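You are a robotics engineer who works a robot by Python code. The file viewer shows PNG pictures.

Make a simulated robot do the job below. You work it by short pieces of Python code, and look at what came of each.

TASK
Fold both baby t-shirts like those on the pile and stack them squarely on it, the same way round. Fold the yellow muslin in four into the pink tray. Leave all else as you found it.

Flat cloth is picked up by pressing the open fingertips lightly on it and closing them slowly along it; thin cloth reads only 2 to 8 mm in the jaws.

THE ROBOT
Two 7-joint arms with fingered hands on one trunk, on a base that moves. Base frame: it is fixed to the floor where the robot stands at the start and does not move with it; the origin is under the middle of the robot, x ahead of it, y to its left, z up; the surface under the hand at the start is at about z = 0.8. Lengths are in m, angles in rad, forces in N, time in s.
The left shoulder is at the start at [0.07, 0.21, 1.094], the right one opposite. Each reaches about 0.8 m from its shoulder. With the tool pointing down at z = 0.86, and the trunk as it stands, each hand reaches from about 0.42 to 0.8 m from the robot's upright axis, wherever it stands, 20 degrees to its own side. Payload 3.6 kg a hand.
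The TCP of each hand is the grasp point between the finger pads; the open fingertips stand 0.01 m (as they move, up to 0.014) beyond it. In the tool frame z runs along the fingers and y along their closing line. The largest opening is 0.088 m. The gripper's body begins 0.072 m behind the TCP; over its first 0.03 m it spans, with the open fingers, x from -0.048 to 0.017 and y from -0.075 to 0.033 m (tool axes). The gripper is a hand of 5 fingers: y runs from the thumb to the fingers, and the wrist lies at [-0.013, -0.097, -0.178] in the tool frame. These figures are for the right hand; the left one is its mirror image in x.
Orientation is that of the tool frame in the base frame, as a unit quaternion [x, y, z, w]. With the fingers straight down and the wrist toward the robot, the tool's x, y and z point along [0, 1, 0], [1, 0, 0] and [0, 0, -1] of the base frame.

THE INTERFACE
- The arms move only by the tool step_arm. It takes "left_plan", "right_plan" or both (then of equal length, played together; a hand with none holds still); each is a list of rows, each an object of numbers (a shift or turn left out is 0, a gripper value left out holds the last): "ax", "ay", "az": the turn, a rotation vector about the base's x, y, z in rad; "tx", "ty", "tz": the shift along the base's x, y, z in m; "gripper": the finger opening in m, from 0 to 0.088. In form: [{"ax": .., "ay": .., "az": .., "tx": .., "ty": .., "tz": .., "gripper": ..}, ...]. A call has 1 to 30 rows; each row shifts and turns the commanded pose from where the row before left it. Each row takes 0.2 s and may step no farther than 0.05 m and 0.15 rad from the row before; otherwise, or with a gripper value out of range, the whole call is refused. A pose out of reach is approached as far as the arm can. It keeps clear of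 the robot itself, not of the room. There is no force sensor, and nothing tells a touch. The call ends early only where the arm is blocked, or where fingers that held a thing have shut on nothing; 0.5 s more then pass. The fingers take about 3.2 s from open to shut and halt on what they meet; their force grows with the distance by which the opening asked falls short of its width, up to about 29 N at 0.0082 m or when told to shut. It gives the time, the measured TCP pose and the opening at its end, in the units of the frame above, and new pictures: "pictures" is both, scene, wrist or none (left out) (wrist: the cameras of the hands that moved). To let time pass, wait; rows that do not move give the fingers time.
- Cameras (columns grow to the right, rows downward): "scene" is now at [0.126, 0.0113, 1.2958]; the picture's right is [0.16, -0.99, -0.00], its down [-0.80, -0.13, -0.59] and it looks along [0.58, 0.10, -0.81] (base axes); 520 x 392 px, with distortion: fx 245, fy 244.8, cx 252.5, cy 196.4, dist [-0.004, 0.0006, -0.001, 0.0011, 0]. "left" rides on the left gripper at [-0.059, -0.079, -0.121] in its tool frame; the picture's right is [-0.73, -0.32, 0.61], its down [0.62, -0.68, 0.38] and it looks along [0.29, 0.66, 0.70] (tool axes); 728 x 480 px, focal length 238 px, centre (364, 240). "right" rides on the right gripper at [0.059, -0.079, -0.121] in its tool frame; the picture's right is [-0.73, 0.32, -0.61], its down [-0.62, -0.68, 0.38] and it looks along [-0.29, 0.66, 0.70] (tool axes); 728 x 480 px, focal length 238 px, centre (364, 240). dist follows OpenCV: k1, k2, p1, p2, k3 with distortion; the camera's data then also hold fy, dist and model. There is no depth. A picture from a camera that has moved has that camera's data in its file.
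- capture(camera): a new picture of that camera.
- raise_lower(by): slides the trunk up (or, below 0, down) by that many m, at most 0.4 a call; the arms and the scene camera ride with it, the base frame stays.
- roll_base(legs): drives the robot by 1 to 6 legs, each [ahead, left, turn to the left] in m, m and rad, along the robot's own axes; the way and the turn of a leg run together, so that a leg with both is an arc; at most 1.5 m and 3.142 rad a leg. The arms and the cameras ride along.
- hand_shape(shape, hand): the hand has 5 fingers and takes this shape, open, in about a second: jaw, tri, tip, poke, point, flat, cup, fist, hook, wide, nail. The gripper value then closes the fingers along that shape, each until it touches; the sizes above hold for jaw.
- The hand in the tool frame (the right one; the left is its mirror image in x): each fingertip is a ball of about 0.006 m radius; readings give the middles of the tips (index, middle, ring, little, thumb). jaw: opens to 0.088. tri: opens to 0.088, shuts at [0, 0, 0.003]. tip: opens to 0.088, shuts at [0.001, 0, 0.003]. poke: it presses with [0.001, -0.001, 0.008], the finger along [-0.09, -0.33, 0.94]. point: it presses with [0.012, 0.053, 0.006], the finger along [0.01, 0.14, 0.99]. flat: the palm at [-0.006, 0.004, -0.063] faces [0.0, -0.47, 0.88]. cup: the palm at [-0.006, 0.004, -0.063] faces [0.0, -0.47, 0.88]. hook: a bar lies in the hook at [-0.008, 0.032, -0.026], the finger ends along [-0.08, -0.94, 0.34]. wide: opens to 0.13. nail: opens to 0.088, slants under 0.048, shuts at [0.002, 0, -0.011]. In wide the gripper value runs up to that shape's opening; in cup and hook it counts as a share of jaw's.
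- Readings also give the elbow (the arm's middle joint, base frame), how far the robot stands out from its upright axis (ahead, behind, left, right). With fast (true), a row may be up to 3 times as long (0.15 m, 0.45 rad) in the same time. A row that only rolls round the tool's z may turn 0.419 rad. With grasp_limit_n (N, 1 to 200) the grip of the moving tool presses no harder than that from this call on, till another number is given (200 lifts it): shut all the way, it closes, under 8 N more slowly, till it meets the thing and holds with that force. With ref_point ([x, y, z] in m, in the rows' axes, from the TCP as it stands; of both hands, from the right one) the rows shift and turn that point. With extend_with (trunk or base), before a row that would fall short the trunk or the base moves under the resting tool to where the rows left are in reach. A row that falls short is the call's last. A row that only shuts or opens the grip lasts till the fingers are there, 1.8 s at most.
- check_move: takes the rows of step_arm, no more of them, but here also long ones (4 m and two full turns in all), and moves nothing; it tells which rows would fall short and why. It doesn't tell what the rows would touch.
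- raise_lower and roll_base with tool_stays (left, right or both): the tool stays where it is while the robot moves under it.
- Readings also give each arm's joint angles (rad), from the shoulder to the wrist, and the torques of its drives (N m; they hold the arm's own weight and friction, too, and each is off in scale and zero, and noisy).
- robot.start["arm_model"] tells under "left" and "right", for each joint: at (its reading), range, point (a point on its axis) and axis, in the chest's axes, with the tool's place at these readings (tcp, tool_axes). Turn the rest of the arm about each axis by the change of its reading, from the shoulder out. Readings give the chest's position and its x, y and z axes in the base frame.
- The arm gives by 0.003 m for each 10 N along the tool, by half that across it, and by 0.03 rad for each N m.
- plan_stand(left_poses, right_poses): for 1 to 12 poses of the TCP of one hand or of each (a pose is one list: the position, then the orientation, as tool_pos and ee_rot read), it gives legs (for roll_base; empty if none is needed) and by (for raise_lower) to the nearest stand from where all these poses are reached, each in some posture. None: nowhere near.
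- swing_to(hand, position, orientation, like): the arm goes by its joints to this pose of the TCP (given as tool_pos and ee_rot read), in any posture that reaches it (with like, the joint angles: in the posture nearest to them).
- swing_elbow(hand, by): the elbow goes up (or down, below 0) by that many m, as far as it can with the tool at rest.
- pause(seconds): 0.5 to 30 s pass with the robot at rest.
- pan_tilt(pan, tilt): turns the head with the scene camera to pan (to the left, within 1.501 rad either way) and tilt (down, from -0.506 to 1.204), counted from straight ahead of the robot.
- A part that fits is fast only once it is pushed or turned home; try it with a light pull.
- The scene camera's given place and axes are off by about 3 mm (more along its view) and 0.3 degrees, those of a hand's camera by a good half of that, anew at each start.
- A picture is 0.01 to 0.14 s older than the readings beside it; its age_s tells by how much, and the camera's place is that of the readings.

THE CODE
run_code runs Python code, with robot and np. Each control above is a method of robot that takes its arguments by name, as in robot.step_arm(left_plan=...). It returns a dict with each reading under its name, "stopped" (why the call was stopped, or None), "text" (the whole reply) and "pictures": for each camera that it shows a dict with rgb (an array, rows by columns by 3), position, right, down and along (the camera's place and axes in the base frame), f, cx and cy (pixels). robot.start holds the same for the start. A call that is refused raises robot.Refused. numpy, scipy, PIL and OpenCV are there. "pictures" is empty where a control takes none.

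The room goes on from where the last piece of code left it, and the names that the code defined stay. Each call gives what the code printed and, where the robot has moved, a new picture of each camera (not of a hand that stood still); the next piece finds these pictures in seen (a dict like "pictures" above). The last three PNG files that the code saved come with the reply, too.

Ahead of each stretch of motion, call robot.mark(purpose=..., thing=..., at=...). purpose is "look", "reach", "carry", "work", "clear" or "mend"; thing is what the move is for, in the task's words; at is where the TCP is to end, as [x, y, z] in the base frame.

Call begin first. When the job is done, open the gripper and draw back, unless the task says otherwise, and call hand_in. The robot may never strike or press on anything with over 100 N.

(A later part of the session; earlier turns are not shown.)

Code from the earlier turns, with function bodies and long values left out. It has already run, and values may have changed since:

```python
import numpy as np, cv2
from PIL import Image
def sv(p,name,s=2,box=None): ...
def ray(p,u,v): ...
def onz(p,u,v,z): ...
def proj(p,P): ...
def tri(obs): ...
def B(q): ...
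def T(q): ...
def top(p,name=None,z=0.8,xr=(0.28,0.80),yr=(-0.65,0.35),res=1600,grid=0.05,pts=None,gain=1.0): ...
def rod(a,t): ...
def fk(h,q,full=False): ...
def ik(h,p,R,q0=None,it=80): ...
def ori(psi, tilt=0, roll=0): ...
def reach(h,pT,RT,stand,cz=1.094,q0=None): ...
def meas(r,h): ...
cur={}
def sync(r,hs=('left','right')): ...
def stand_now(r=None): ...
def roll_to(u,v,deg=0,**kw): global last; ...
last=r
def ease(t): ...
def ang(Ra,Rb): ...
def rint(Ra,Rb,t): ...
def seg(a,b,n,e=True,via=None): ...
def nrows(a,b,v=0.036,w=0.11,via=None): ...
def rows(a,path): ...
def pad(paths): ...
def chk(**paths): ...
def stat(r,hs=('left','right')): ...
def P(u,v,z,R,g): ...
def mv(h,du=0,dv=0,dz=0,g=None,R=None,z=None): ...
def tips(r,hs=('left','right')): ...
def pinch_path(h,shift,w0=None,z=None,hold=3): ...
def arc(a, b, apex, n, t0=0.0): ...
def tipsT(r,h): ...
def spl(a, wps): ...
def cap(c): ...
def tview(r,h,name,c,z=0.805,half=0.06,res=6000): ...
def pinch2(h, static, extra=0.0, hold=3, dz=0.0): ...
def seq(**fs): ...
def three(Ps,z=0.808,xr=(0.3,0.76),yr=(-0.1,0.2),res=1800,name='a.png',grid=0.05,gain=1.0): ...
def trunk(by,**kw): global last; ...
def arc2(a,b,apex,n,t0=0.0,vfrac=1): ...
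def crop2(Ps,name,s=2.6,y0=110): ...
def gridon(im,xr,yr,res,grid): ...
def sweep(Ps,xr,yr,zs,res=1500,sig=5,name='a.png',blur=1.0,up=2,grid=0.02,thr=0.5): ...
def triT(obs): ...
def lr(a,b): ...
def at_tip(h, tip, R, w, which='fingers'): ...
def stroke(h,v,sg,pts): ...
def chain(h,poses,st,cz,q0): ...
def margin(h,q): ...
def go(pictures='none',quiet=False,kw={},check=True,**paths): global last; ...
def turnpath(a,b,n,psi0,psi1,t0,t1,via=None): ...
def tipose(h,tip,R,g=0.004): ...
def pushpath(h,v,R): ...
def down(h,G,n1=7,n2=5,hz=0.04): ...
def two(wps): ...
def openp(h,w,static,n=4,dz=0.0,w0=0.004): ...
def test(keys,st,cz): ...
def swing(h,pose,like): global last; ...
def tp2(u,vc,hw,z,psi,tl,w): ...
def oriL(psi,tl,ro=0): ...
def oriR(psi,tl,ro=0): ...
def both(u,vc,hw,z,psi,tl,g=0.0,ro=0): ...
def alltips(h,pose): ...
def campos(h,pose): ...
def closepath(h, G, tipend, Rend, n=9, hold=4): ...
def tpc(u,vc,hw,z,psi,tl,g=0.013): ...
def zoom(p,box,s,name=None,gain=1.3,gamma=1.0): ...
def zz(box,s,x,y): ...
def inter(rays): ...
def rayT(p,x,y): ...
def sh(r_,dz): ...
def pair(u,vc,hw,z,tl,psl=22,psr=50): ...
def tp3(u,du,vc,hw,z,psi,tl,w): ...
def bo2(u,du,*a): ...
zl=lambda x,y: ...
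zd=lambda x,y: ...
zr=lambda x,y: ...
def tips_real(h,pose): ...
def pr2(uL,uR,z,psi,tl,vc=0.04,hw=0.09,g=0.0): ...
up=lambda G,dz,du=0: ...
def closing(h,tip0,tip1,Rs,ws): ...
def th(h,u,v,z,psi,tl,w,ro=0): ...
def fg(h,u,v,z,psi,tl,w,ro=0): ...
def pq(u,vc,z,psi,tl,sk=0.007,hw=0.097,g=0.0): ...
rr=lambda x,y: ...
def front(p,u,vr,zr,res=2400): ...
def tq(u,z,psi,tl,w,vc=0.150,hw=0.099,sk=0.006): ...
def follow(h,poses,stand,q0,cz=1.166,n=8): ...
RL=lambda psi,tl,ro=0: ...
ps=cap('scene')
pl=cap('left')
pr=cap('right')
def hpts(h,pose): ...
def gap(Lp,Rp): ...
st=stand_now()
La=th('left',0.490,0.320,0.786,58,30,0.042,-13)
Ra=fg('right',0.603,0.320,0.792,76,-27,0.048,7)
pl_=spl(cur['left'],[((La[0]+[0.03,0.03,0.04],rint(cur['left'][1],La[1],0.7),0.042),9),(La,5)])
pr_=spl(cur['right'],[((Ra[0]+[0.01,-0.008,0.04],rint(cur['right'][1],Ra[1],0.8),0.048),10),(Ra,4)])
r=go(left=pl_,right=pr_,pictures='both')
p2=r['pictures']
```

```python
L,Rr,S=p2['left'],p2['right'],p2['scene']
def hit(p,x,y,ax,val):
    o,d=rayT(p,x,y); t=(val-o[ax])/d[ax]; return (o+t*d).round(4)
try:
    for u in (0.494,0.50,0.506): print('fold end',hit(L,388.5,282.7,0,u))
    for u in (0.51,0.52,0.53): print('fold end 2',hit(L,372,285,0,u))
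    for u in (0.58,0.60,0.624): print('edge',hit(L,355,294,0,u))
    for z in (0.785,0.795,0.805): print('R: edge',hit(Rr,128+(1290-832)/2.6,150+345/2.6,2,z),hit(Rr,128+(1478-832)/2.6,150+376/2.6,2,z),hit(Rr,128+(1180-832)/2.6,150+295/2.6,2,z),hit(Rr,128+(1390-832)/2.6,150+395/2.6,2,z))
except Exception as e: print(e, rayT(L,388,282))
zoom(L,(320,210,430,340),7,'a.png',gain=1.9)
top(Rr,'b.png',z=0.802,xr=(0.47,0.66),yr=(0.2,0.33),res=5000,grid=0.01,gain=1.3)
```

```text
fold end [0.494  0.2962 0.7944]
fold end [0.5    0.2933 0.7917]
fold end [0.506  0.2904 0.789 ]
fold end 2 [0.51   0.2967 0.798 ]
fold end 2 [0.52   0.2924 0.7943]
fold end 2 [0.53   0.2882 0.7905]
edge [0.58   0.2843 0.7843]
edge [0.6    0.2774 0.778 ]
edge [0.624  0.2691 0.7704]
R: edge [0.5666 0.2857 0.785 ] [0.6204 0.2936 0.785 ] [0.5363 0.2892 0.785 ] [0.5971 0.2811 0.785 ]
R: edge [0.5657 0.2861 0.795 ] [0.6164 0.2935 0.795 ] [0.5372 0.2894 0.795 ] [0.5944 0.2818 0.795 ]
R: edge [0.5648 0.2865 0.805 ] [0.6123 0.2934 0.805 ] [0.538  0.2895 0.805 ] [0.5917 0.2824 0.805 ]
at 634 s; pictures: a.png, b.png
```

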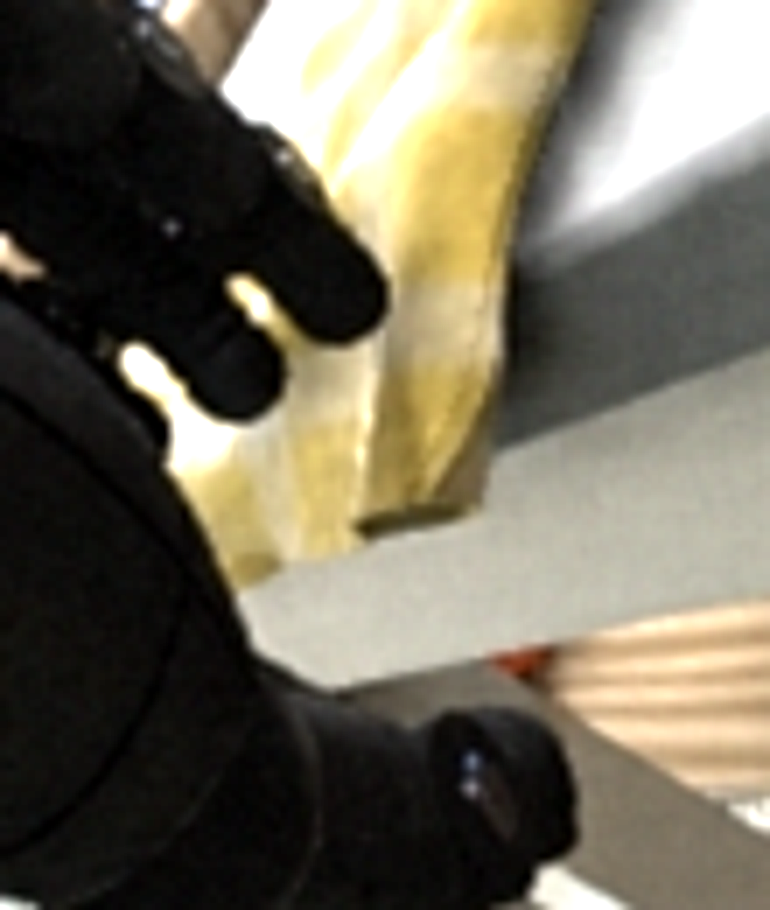

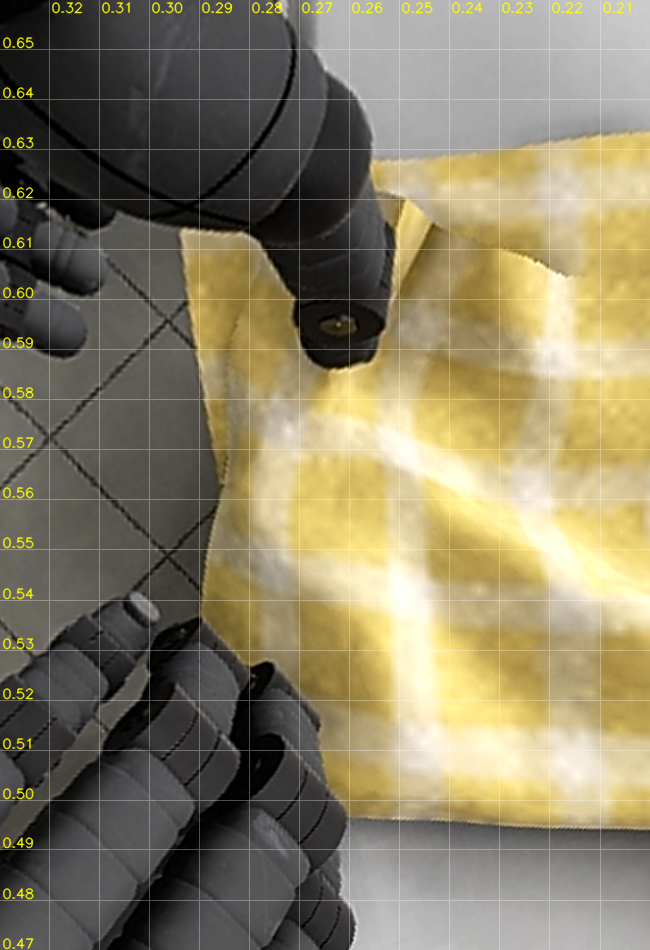

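```python
L1=th('left',0.492,0.316,0.785,57,38,0.046,-13); L2=th('left',0.503,0.296,0.781,57,39,0.046,-13); L3=th('left',0.510,0.280,0.783,57,38,0.044,-13)
R1=fg('right',0.601,0.312,0.783,76,-32,0.052,7); R2=fg('right',0.599,0.296,0.781,76,-33,0.052,7); R3=fg('right',0.597,0.281,0.783,76,-33,0.050,7)
print(tips_real('left',L3).tolist()); print(tips_real('right',R3).tolist()); print(gap(L3,R3))
r=go(**two([((L1,R1),3),((L2,R2),3),((L3,R3),3)]),pictures='both'); p2=r['pictures']; print(r['left_joint angles'],r['right_joint angles'])
print(tipsT(r,'left').tolist(),tipsT(r,'right').tolist())
a=zoom(p2['left'],(300,200,440,350),5.5,gain=1.8); b=zoom(p2['right'],(270,210,410,360),5.5,gain=1.5)
Image.fromarray(np.hstack([a,b])).save('a.png')
```

```text
[[0.5318, 0.2394, 0.8147], [0.5409, 0.2484, 0.8187], [0.5502, 0.2578, 0.8239], [0.5554, 0.2702, 0.8342], [0.5112, 0.2801, 0.7822]]
[[0.5904, 0.2817, 0.783], [0.6035, 0.2789, 0.7829], [0.6175, 0.2768, 0.7833], [0.6331, 0.2779, 0.7899], [0.5831, 0.2304, 0.817]]
(np.float64(0.0266), [0.55, 0.258, 0.823], [0.583, 0.233, 0.825])
left p [0.5201 0.2619 0.8027] err mm [-1.1 -0.   0.6] ang 0.006 w 0.044 tq [9.63, 1.7, 4.4, 4.08, -0.23, -0.22, 0.04]
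right p [0.5888 0.2572 0.8032] err mm [-0.8 -0.7  0.6] ang 0.008 w 0.0495 tq [16.96, -1.25, 4.72, 1.16, 0.08, -0.09, 0.09]
[0.679, 0.702, -1.438, 1.84, -0.757, -0.354, 1.445] [1.304, 0.04, -1.669, 0.826, 1.567, -1.285, -0.454]
[[0.5303, 0.2389, 0.8167], [0.5413, 0.2484, 0.8194], [0.549, 0.2587, 0.8243], [0.5539, 0.2696, 0.8354], [0.5088, 0.2802, 0.783]] [[0.5899, 0.2824, 0.7845], [0.6024, 0.2783, 0.7828], [0.6167, 0.2763, 0.7843], [0.631, 0.2785, 0.7897], [0.5817, 0.2302, 0.8192]]
at 636 s; pictures: scene, right, left, a.png
```

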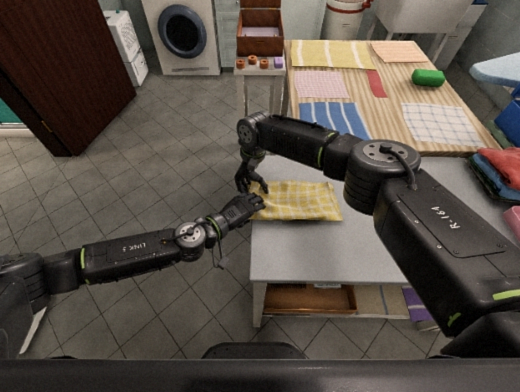

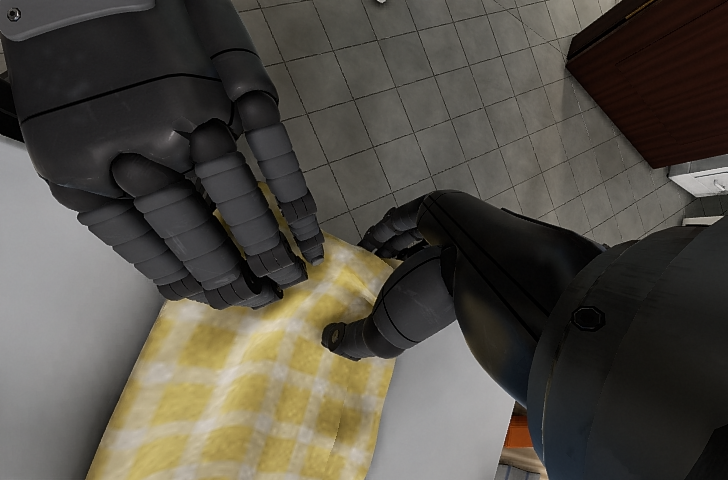

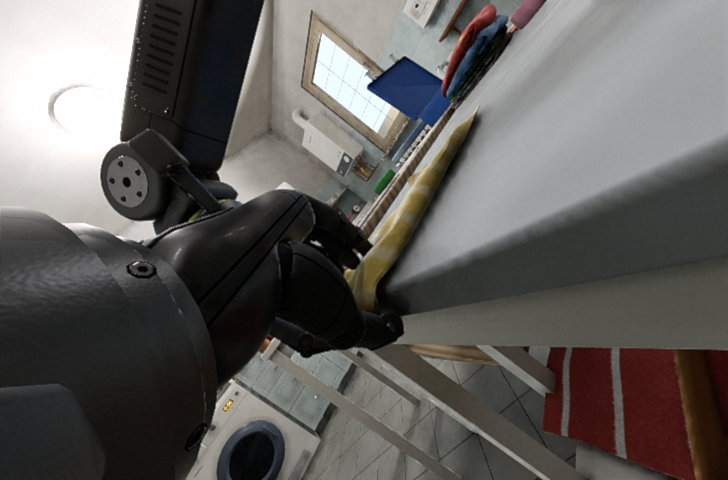

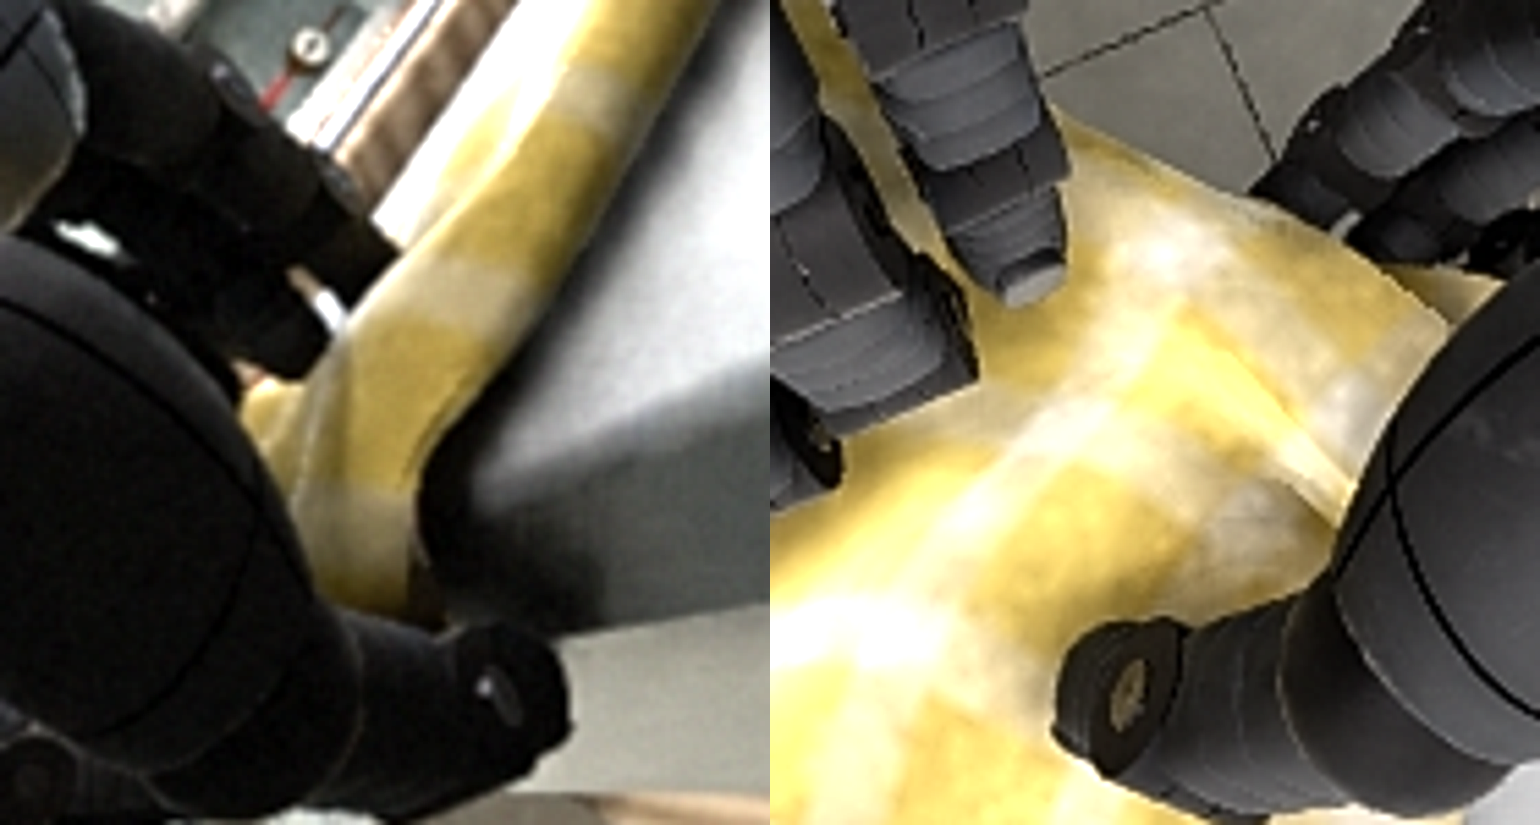

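```python
a=zoom(p2['scene'],(225,160,285,220),13,gain=1.6,gamma=0.8); b=zoom(p2['right'],(335,225,425,315),8.667,gain=1.5,gamma=0.7)
Image.fromarray(np.hstack([a[:778],b[:778]])).save('a.png')
zoom(p2['left'],(255,290,415,380),8,'b.png',gain=2.2,gamma=0.7)
for q in tipsT(last,'right'): print(proj(p2['left'],B(q)).round(0),proj(p2['right'],B(q)).round(0))
```

```text
[345. 334.] [362. 248.]
[345. 331.] [375. 259.]
[341. 329.] [392. 268.]
[331. 329.] [413. 272.]
[348. 261.] [333. 332.]
at 636 s; pictures: a.png, b.png
```

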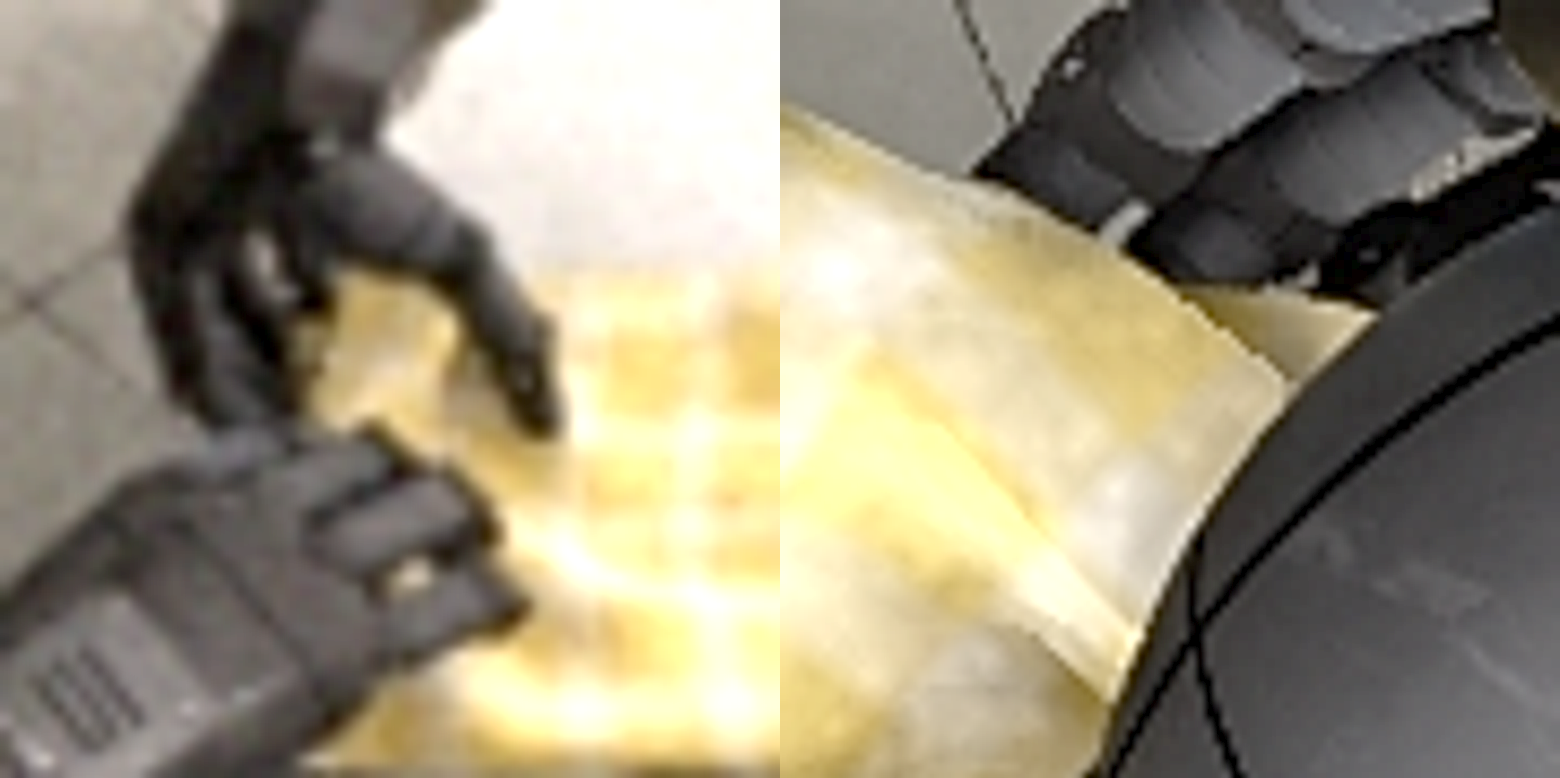

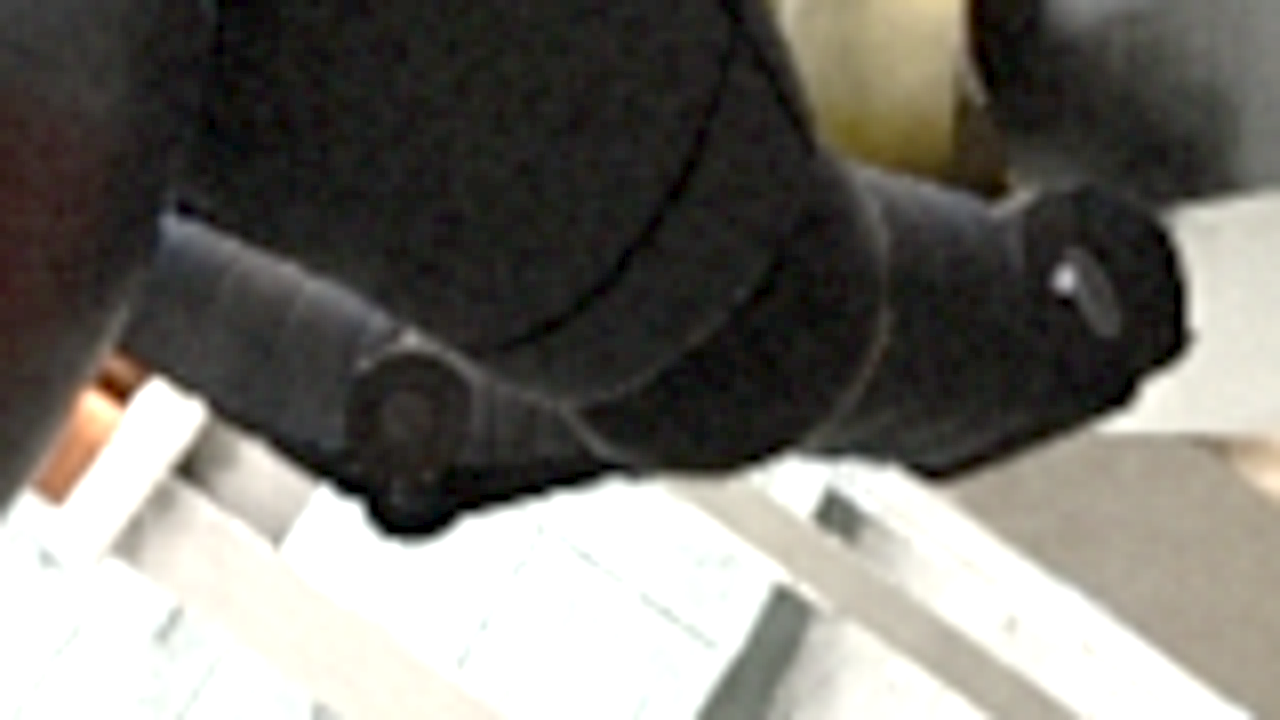

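```python
R4=fg('right',0.598,0.283,0.767,78,-41,0.060,5)
print(tips_real('right',R4).tolist(),gap(cur['left'],R4))
print(follow('right',[cur['right'],R4],stand_now(),last['right_joint angles']))
r=go(right=seg(cur['right'],R4,4),pictures='both'); p2=r['pictures']; print(r['right_joint angles'])
print(tipsT(r,'right').tolist())
pl=cap('left')
a=zoom(pl,(260,270,420,390),6,gain=2.0,gamma=0.8); b=zoom(p2['right'],(310,210,430,330),6,gain=1.5,gamma=0.8)
Image.fromarray(np.hstack([a,b])).save('a.png')
```

```text
[[0.5913, 0.2833, 0.767], [0.6046, 0.2812, 0.7672], [0.6187, 0.28, 0.7677], [0.6342, 0.2829, 0.774], [0.5854, 0.2297, 0.8145]] (np.float64(0.0236), [0.553, 0.271, 0.841], [0.589, 0.247, 0.85])
[([1.28, -0.16, -1.73, 0.5, 1.54, -1.37, -0.6], np.float64(0.0001))]
right p [0.5909 0.2581 0.7939] err mm [-0.2 -0.7  0.9] ang 0.006 w 0.0585 tq [16.89, -2.11, 3.81, 0.94, 0.03, -0.11, 0.04]
[1.286, -0.136, -1.721, 0.562, 1.529, -1.372, -0.565]
[[0.5912, 0.2844, 0.768], [0.6036, 0.2807, 0.7668], [0.6184, 0.2792, 0.7686], [0.6337, 0.2838, 0.7745], [0.585, 0.229, 0.8169]]
at 638 s; pictures: scene, right, a.png
```

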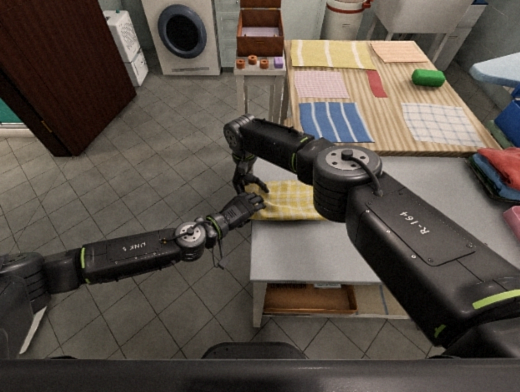

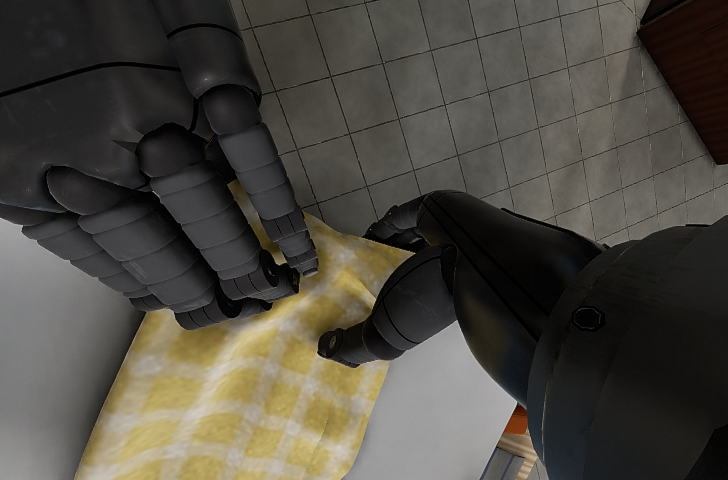

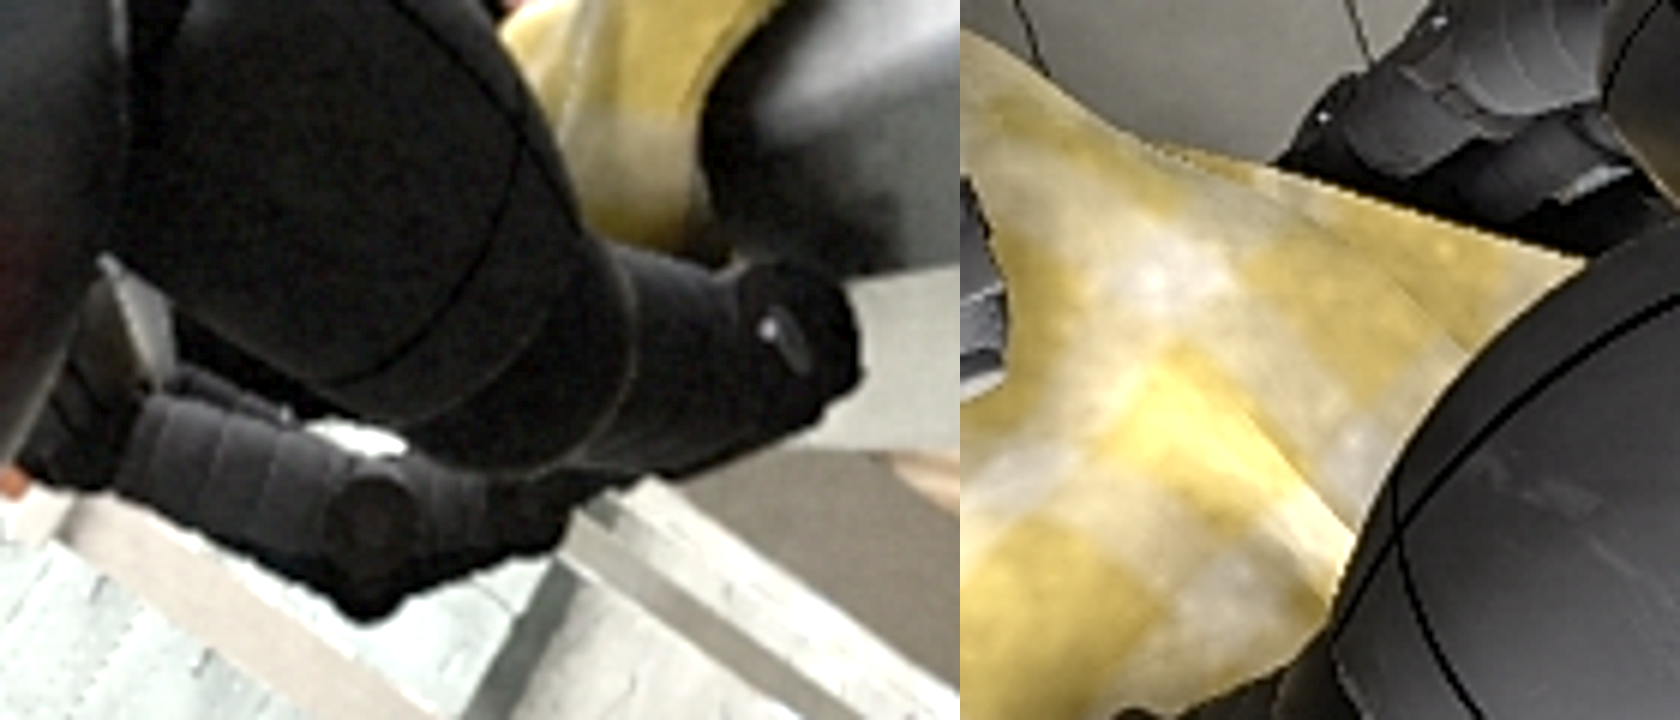

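```python
KL=np.array([(0.510,0.280,0.783,57,38,0.044,-13),(0.508,0.281,0.789,57,38,0.036,-13),(0.508,0.281,0.797,57,36,0.024,-13),(0.509,0.278,0.806,57,33,0.0128,-13)])
KR=np.array([(0.598,0.283,0.767,78,-41,0.060,5),(0.597,0.281,0.783,78,-39,0.041,5),(0.596,0.279,0.797,78,-35,0.024,5),(0.596,0.274,0.807,78,-31,0.0128,5)])
pl_=[];pr_=[]
for t in np.linspace(0,3,11)[1:]:
    pl_.append(th('left',*[np.interp(t,range(4),KL[:,i]) for i in range(7)])); pr_.append(fg('right',*[np.interp(t,range(4),KR[:,i]) for i in range(7)]))
eL=th('left',0.510,0.274,0.811,57,30,0.008,-13); eR=fg('right',0.596,0.268,0.811,78,-28,0.008,5)
pl_+=[((eL[0]+pl_[-1][0])/2,eL[1],0.0)]+[(eL[0],eL[1],0.0)]*4; pr_+=[((eR[0]+pr_[-1][0])/2,eR[1],0.0)]+[(eR[0],eR[1],0.0)]*4
print(min(gap(a,b)[0] for a,b in zip(pl_,pr_)))
r=go(left=pl_,right=pr_,pictures='both'); p2=r['pictures']
print(tipsT(r,'left').tolist(),tipsT(r,'right').tolist())
a=zoom(p2['left'],(300,210,440,350),5.8,gain=1.8); b=zoom(p2['right'],(280,210,420,350),5.8,gain=1.5)
Image.fromarray(np.hstack([a,b])).save('a.png')
```

```text
0.0251
left p [0.5125 0.2666 0.8182] err mm [-1.6 -0.4  0.3] ang 0.007 w 0.0066 tq [10.22, 1.16, 5.07, 3.57, -0.36, 0.01, 0.05]
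right p [0.5924 0.262  0.8194] err mm [-0.4  0.9  0.9] ang 0.011 w 0.0202 tq [17.19, 0.89, 4.8, 0.09, -0.44, -0.61, 0.01]
[[0.5134, 0.2566, 0.8187], [0.5254, 0.2668, 0.8221], [0.5317, 0.2777, 0.8251], [0.5383, 0.2866, 0.8368], [0.5103, 0.2672, 0.8172]] [[0.5897, 0.272, 0.8136], [0.6046, 0.2772, 0.8058], [0.6172, 0.273, 0.8085], [0.631, 0.2688, 0.8193], [0.5891, 0.2535, 0.8232]]
at 643 s; pictures: scene, right, left, a.png
```

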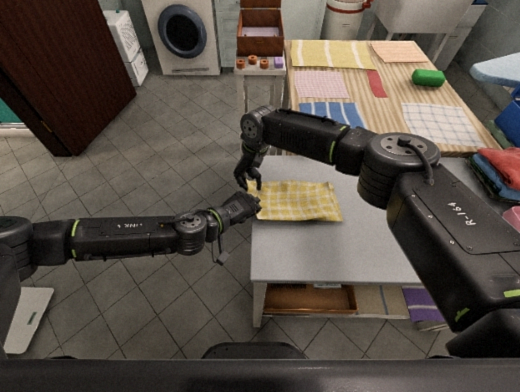

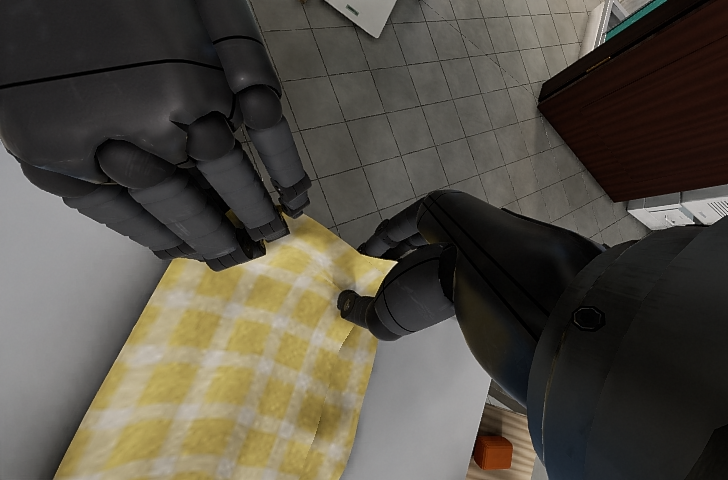

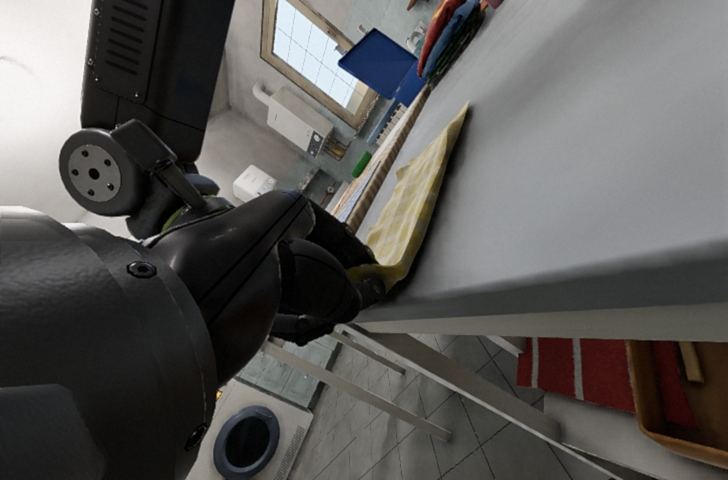

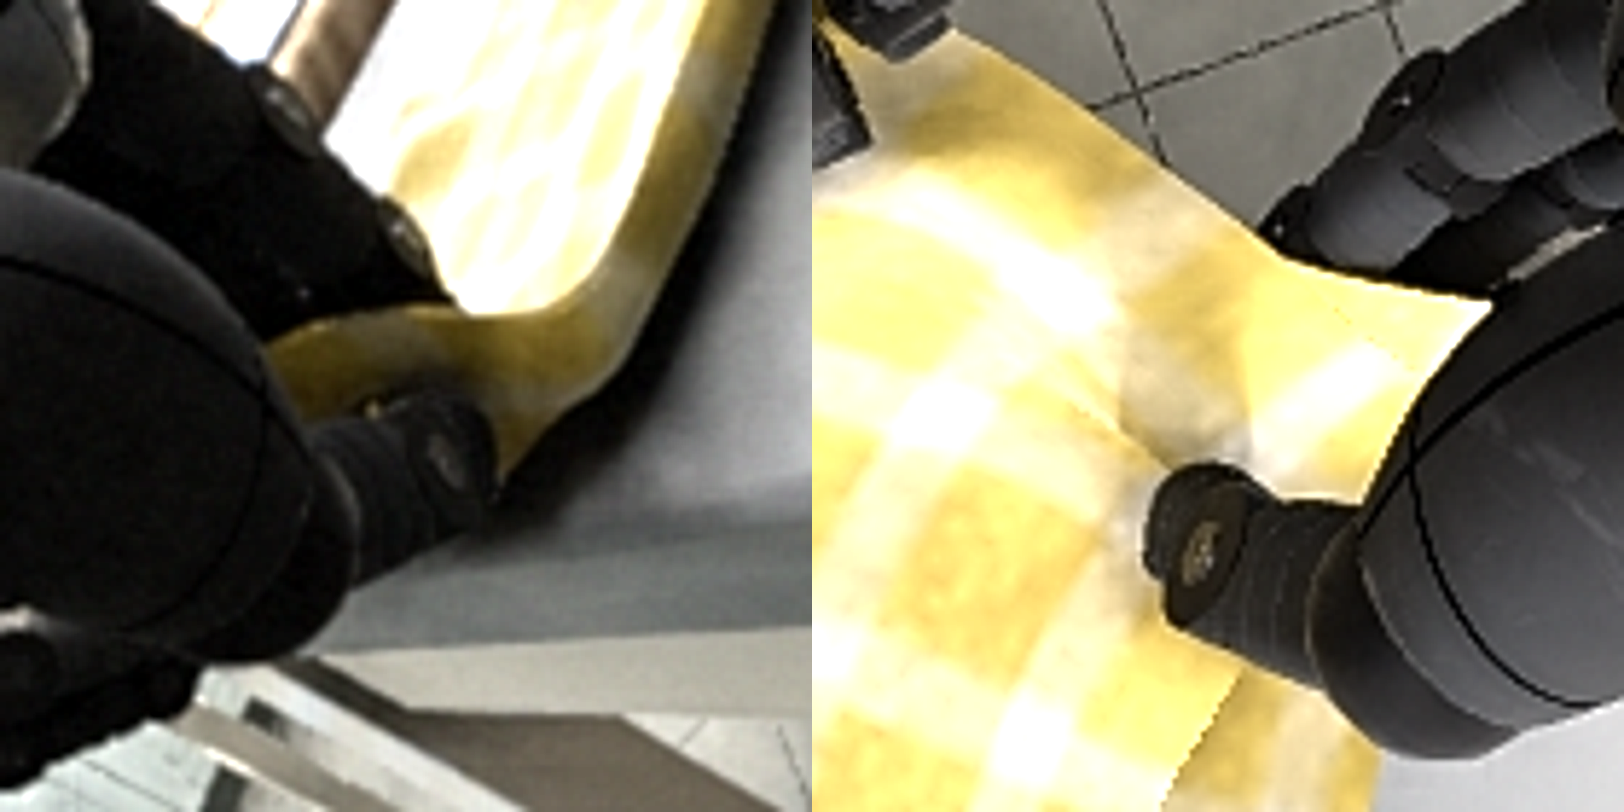

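```python
aL,aR=cur['left'],cur['right']
eL=(aL[0]+[0,-0.002,0.008],aL[1],0.0); eR=(aR[0]+[0,-0.002,0.009],aR[1],0.0)
robot.mark(purpose='work',thing='yellow muslin',at=B([0.594,0.08,0.828]).tolist())
r=go(left=seg(aL,eL,2)+[eL]*4,right=seg(aR,eR,2)+[eR]*4,pictures='both'); p2=r['pictures']
print(tipsT(r,'left').tolist(),tipsT(r,'right').tolist())
a=zoom(p2['left'],(300,210,440,350),5.8,gain=1.8); b=zoom(p2['right'],(280,210,420,350),5.8,gain=1.2)
Image.fromarray(np.hstack([a,b])).save('a.png')
```

```text
STOPPED stopped in row 5 (right hand): the held thing left the tool; the commanded pose is now the measured one
left p [0.5124 0.2635 0.8266] err mm [-1.6 -1.4  0.7] ang 0.007 w 0.0033 tq [10.75, 1.08, 5.08, 3.44, -0.39, -0.01, 0.06]
right p [0.5931 0.2573 0.8284] err mm [ 0.3 -1.9  0.9] ang 0.006 w 0.0044 tq [16.67, -2.04, 5.72, 1.11, 0.17, 0.09, 0.03]
Traceback (most recent call last):
  File "code221", line 5, in <module>
    r=go(left=seg(aL,eL,2)+[eL]*4,right=seg(aR,eR,2)+[eR]*4,pictures='both'); p2=r['pictures']
  File "code49", line 22, in go
    print('STOPPED',r['stopped']); stat(r,paths.keys()); sync(r,paths.keys()); raise RuntimeError('stopped: '+r['text'][:300])
                                                                               ^^^^^^^^^^^^^^^^^^^^^^^^^^^^^^^^^^^^^^^^^^^^^^^
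RuntimeError: stopped: time: 644.7
left_tool_pos: [0.4286, 0.3851, 0.8266]
left_ee_rot: [0.866, 0.416, 0.203, 0.188]
left_grip_width: 0.0033
left_shape: jaw
left_fingertips: [[-0.0037, 0.0079, 0.0031], [0.0092, 0.0071, 0.0021], [0.0236, 0.0036, 0.0001], [0.0363, 0.0041, -0.0101], [-0.0003, -0.0042, 0.0013]]
left_joint ang
at 645 s; pictures: scene, right, left
```

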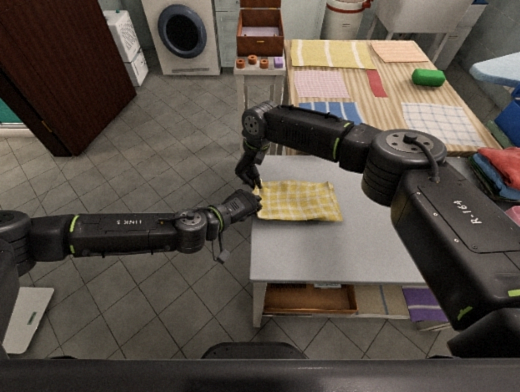

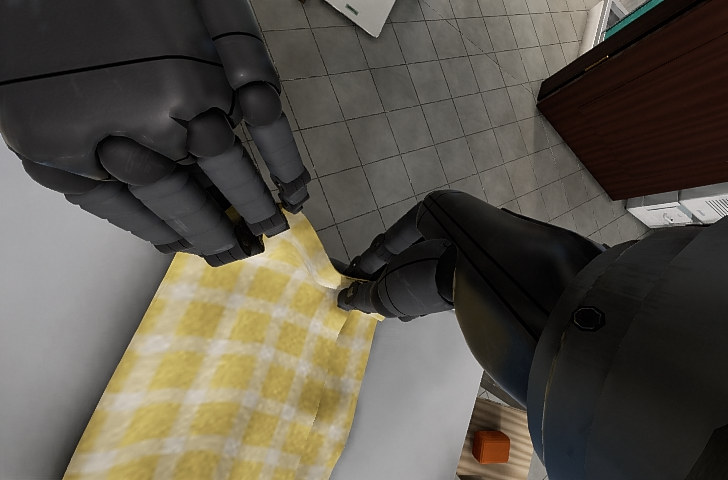

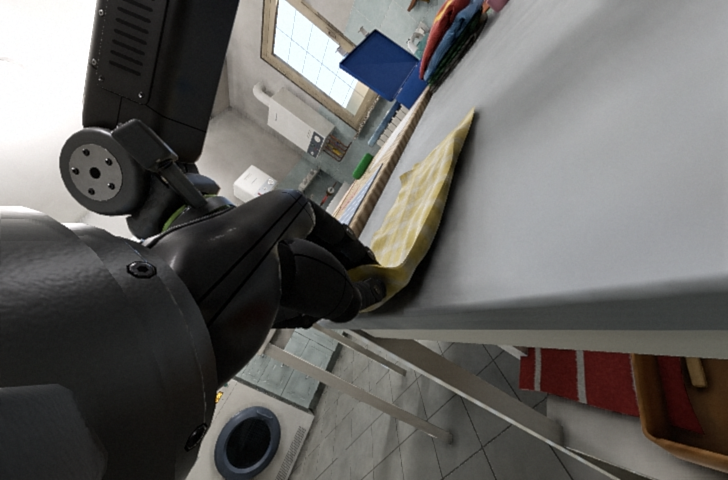

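```python
p2=dict(seen); print(last['right_fingertips'],last['right_grip_width'],cur['left'][2],cur['right'][2])
zoom(p2['right'],(280,220,430,350),8,'a.png',gain=1.2,gamma=0.85)
zoom(p2['scene'],(225,160,300,230),13,'b.png',gain=1.3)
```

```text
[[0.0046, 0.008, 0.0024], [-0.0085, 0.0092, 0.0024], [-0.0234, 0.0122, -0.0004], [-0.0361, 0.0041, -0.0105], [0.0001, -0.0094, 0.0027]] 0.0044 0.0 0.0
at 645 s; pictures: a.png, b.png
```

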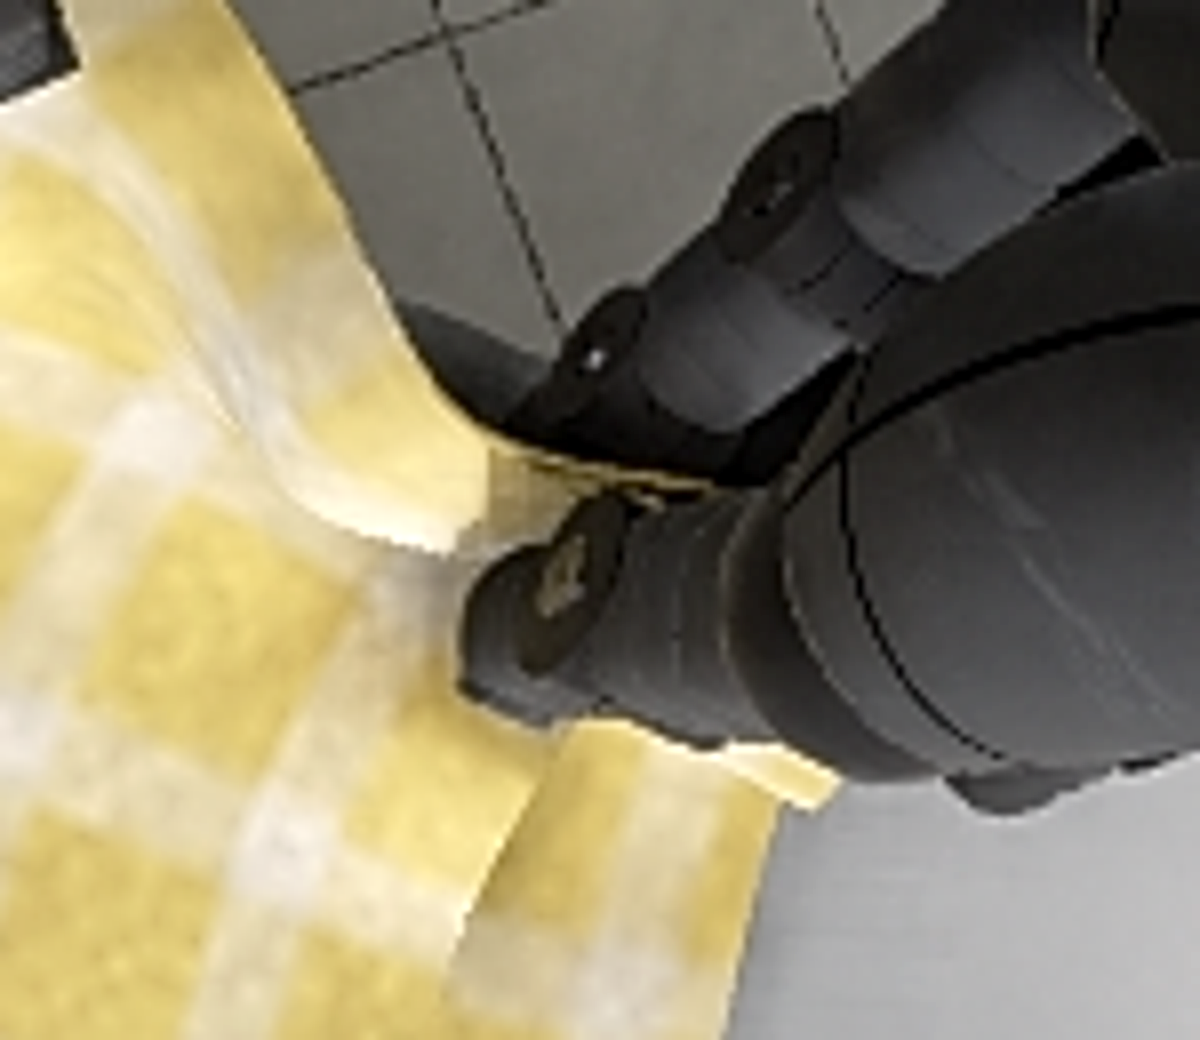

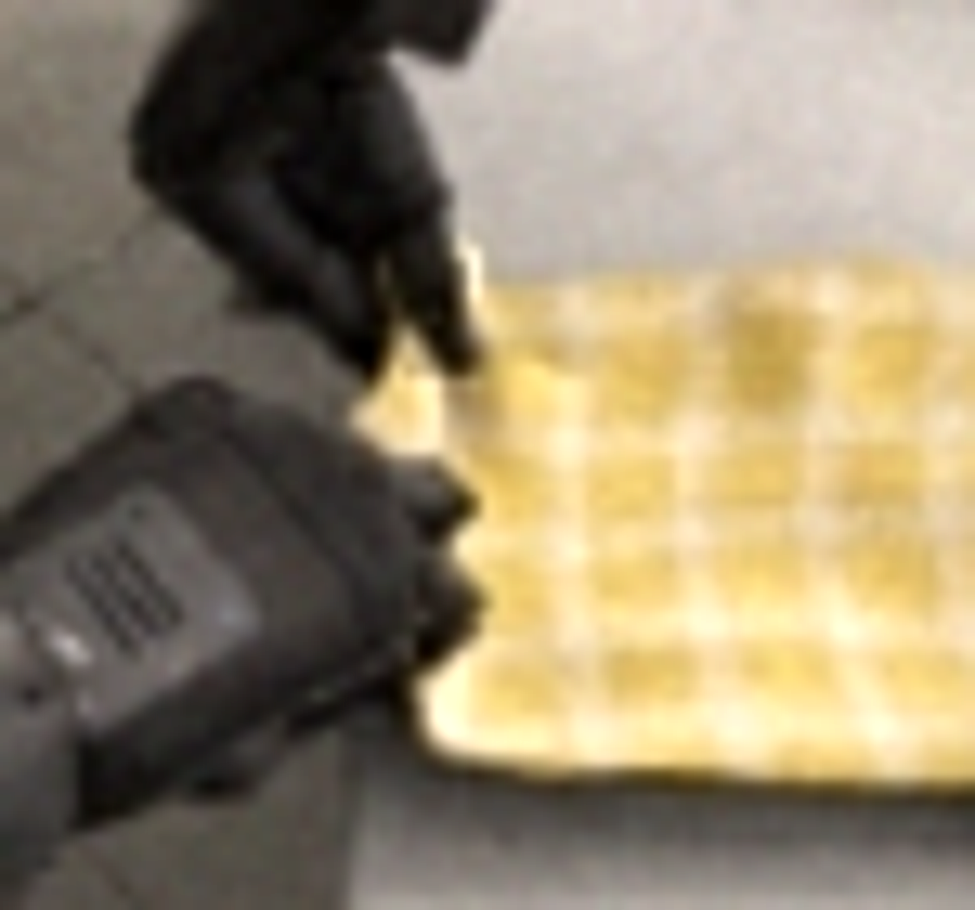

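```python
def sp(v,z,tlL,tlR,dv=0.004,g=0.0,psl=60): return P(0.5115,v+dv,z,oriL(psl,tlL,-14),g),P(0.5945,v,z+0.001,oriR(78,tlR,7),g)
w=[(sp(0.234,0.862,22,-20),4),(sp(0.195,0.878,12,-10),3),(sp(0.155,0.868,2,0),3),(sp(0.118,0.846,-8,8,0.002),3),(sp(0.088,0.829,-16,15,0.0,psl=63),4)]
pp=two(w); print(min(gap(a,b)[0] for a,b in zip(pp['left'],pp['right'])))
r=go(**pp,pictures='both'); p2=r['pictures']; print(r['left_joint angles'],r['right_joint angles'])
three([p2['scene'],p2['left'],p2['right']],z=0.808,xr=(0.45,0.68),yr=(-0.02,0.22),res=2400,name='c.png',grid=0.02,gain=1.15)
```

```text
0.0146
left p [0.5119 0.0881 0.8289] err mm [ 0.4  0.1 -0.1] ang 0.003 w 0.0033 tq [13.44, -1.16, 5.57, 0.42, -0.11, 0.06, 0.02]
right p [0.5941 0.0886 0.8299] err mm [-0.4  0.6 -0.1] ang 0.004 w 0.0 tq [14.33, 2.15, 6.45, 2.63, 0.5, 0.27, 0.05]
[1.421, -0.195, -1.864, 1.248, 1.138, -1.012, 0.4] [0.991, 0.775, -1.21, 1.204, 2.14, -1.056, -1.274]
at 651 s; pictures: scene, right, left, c.png
```

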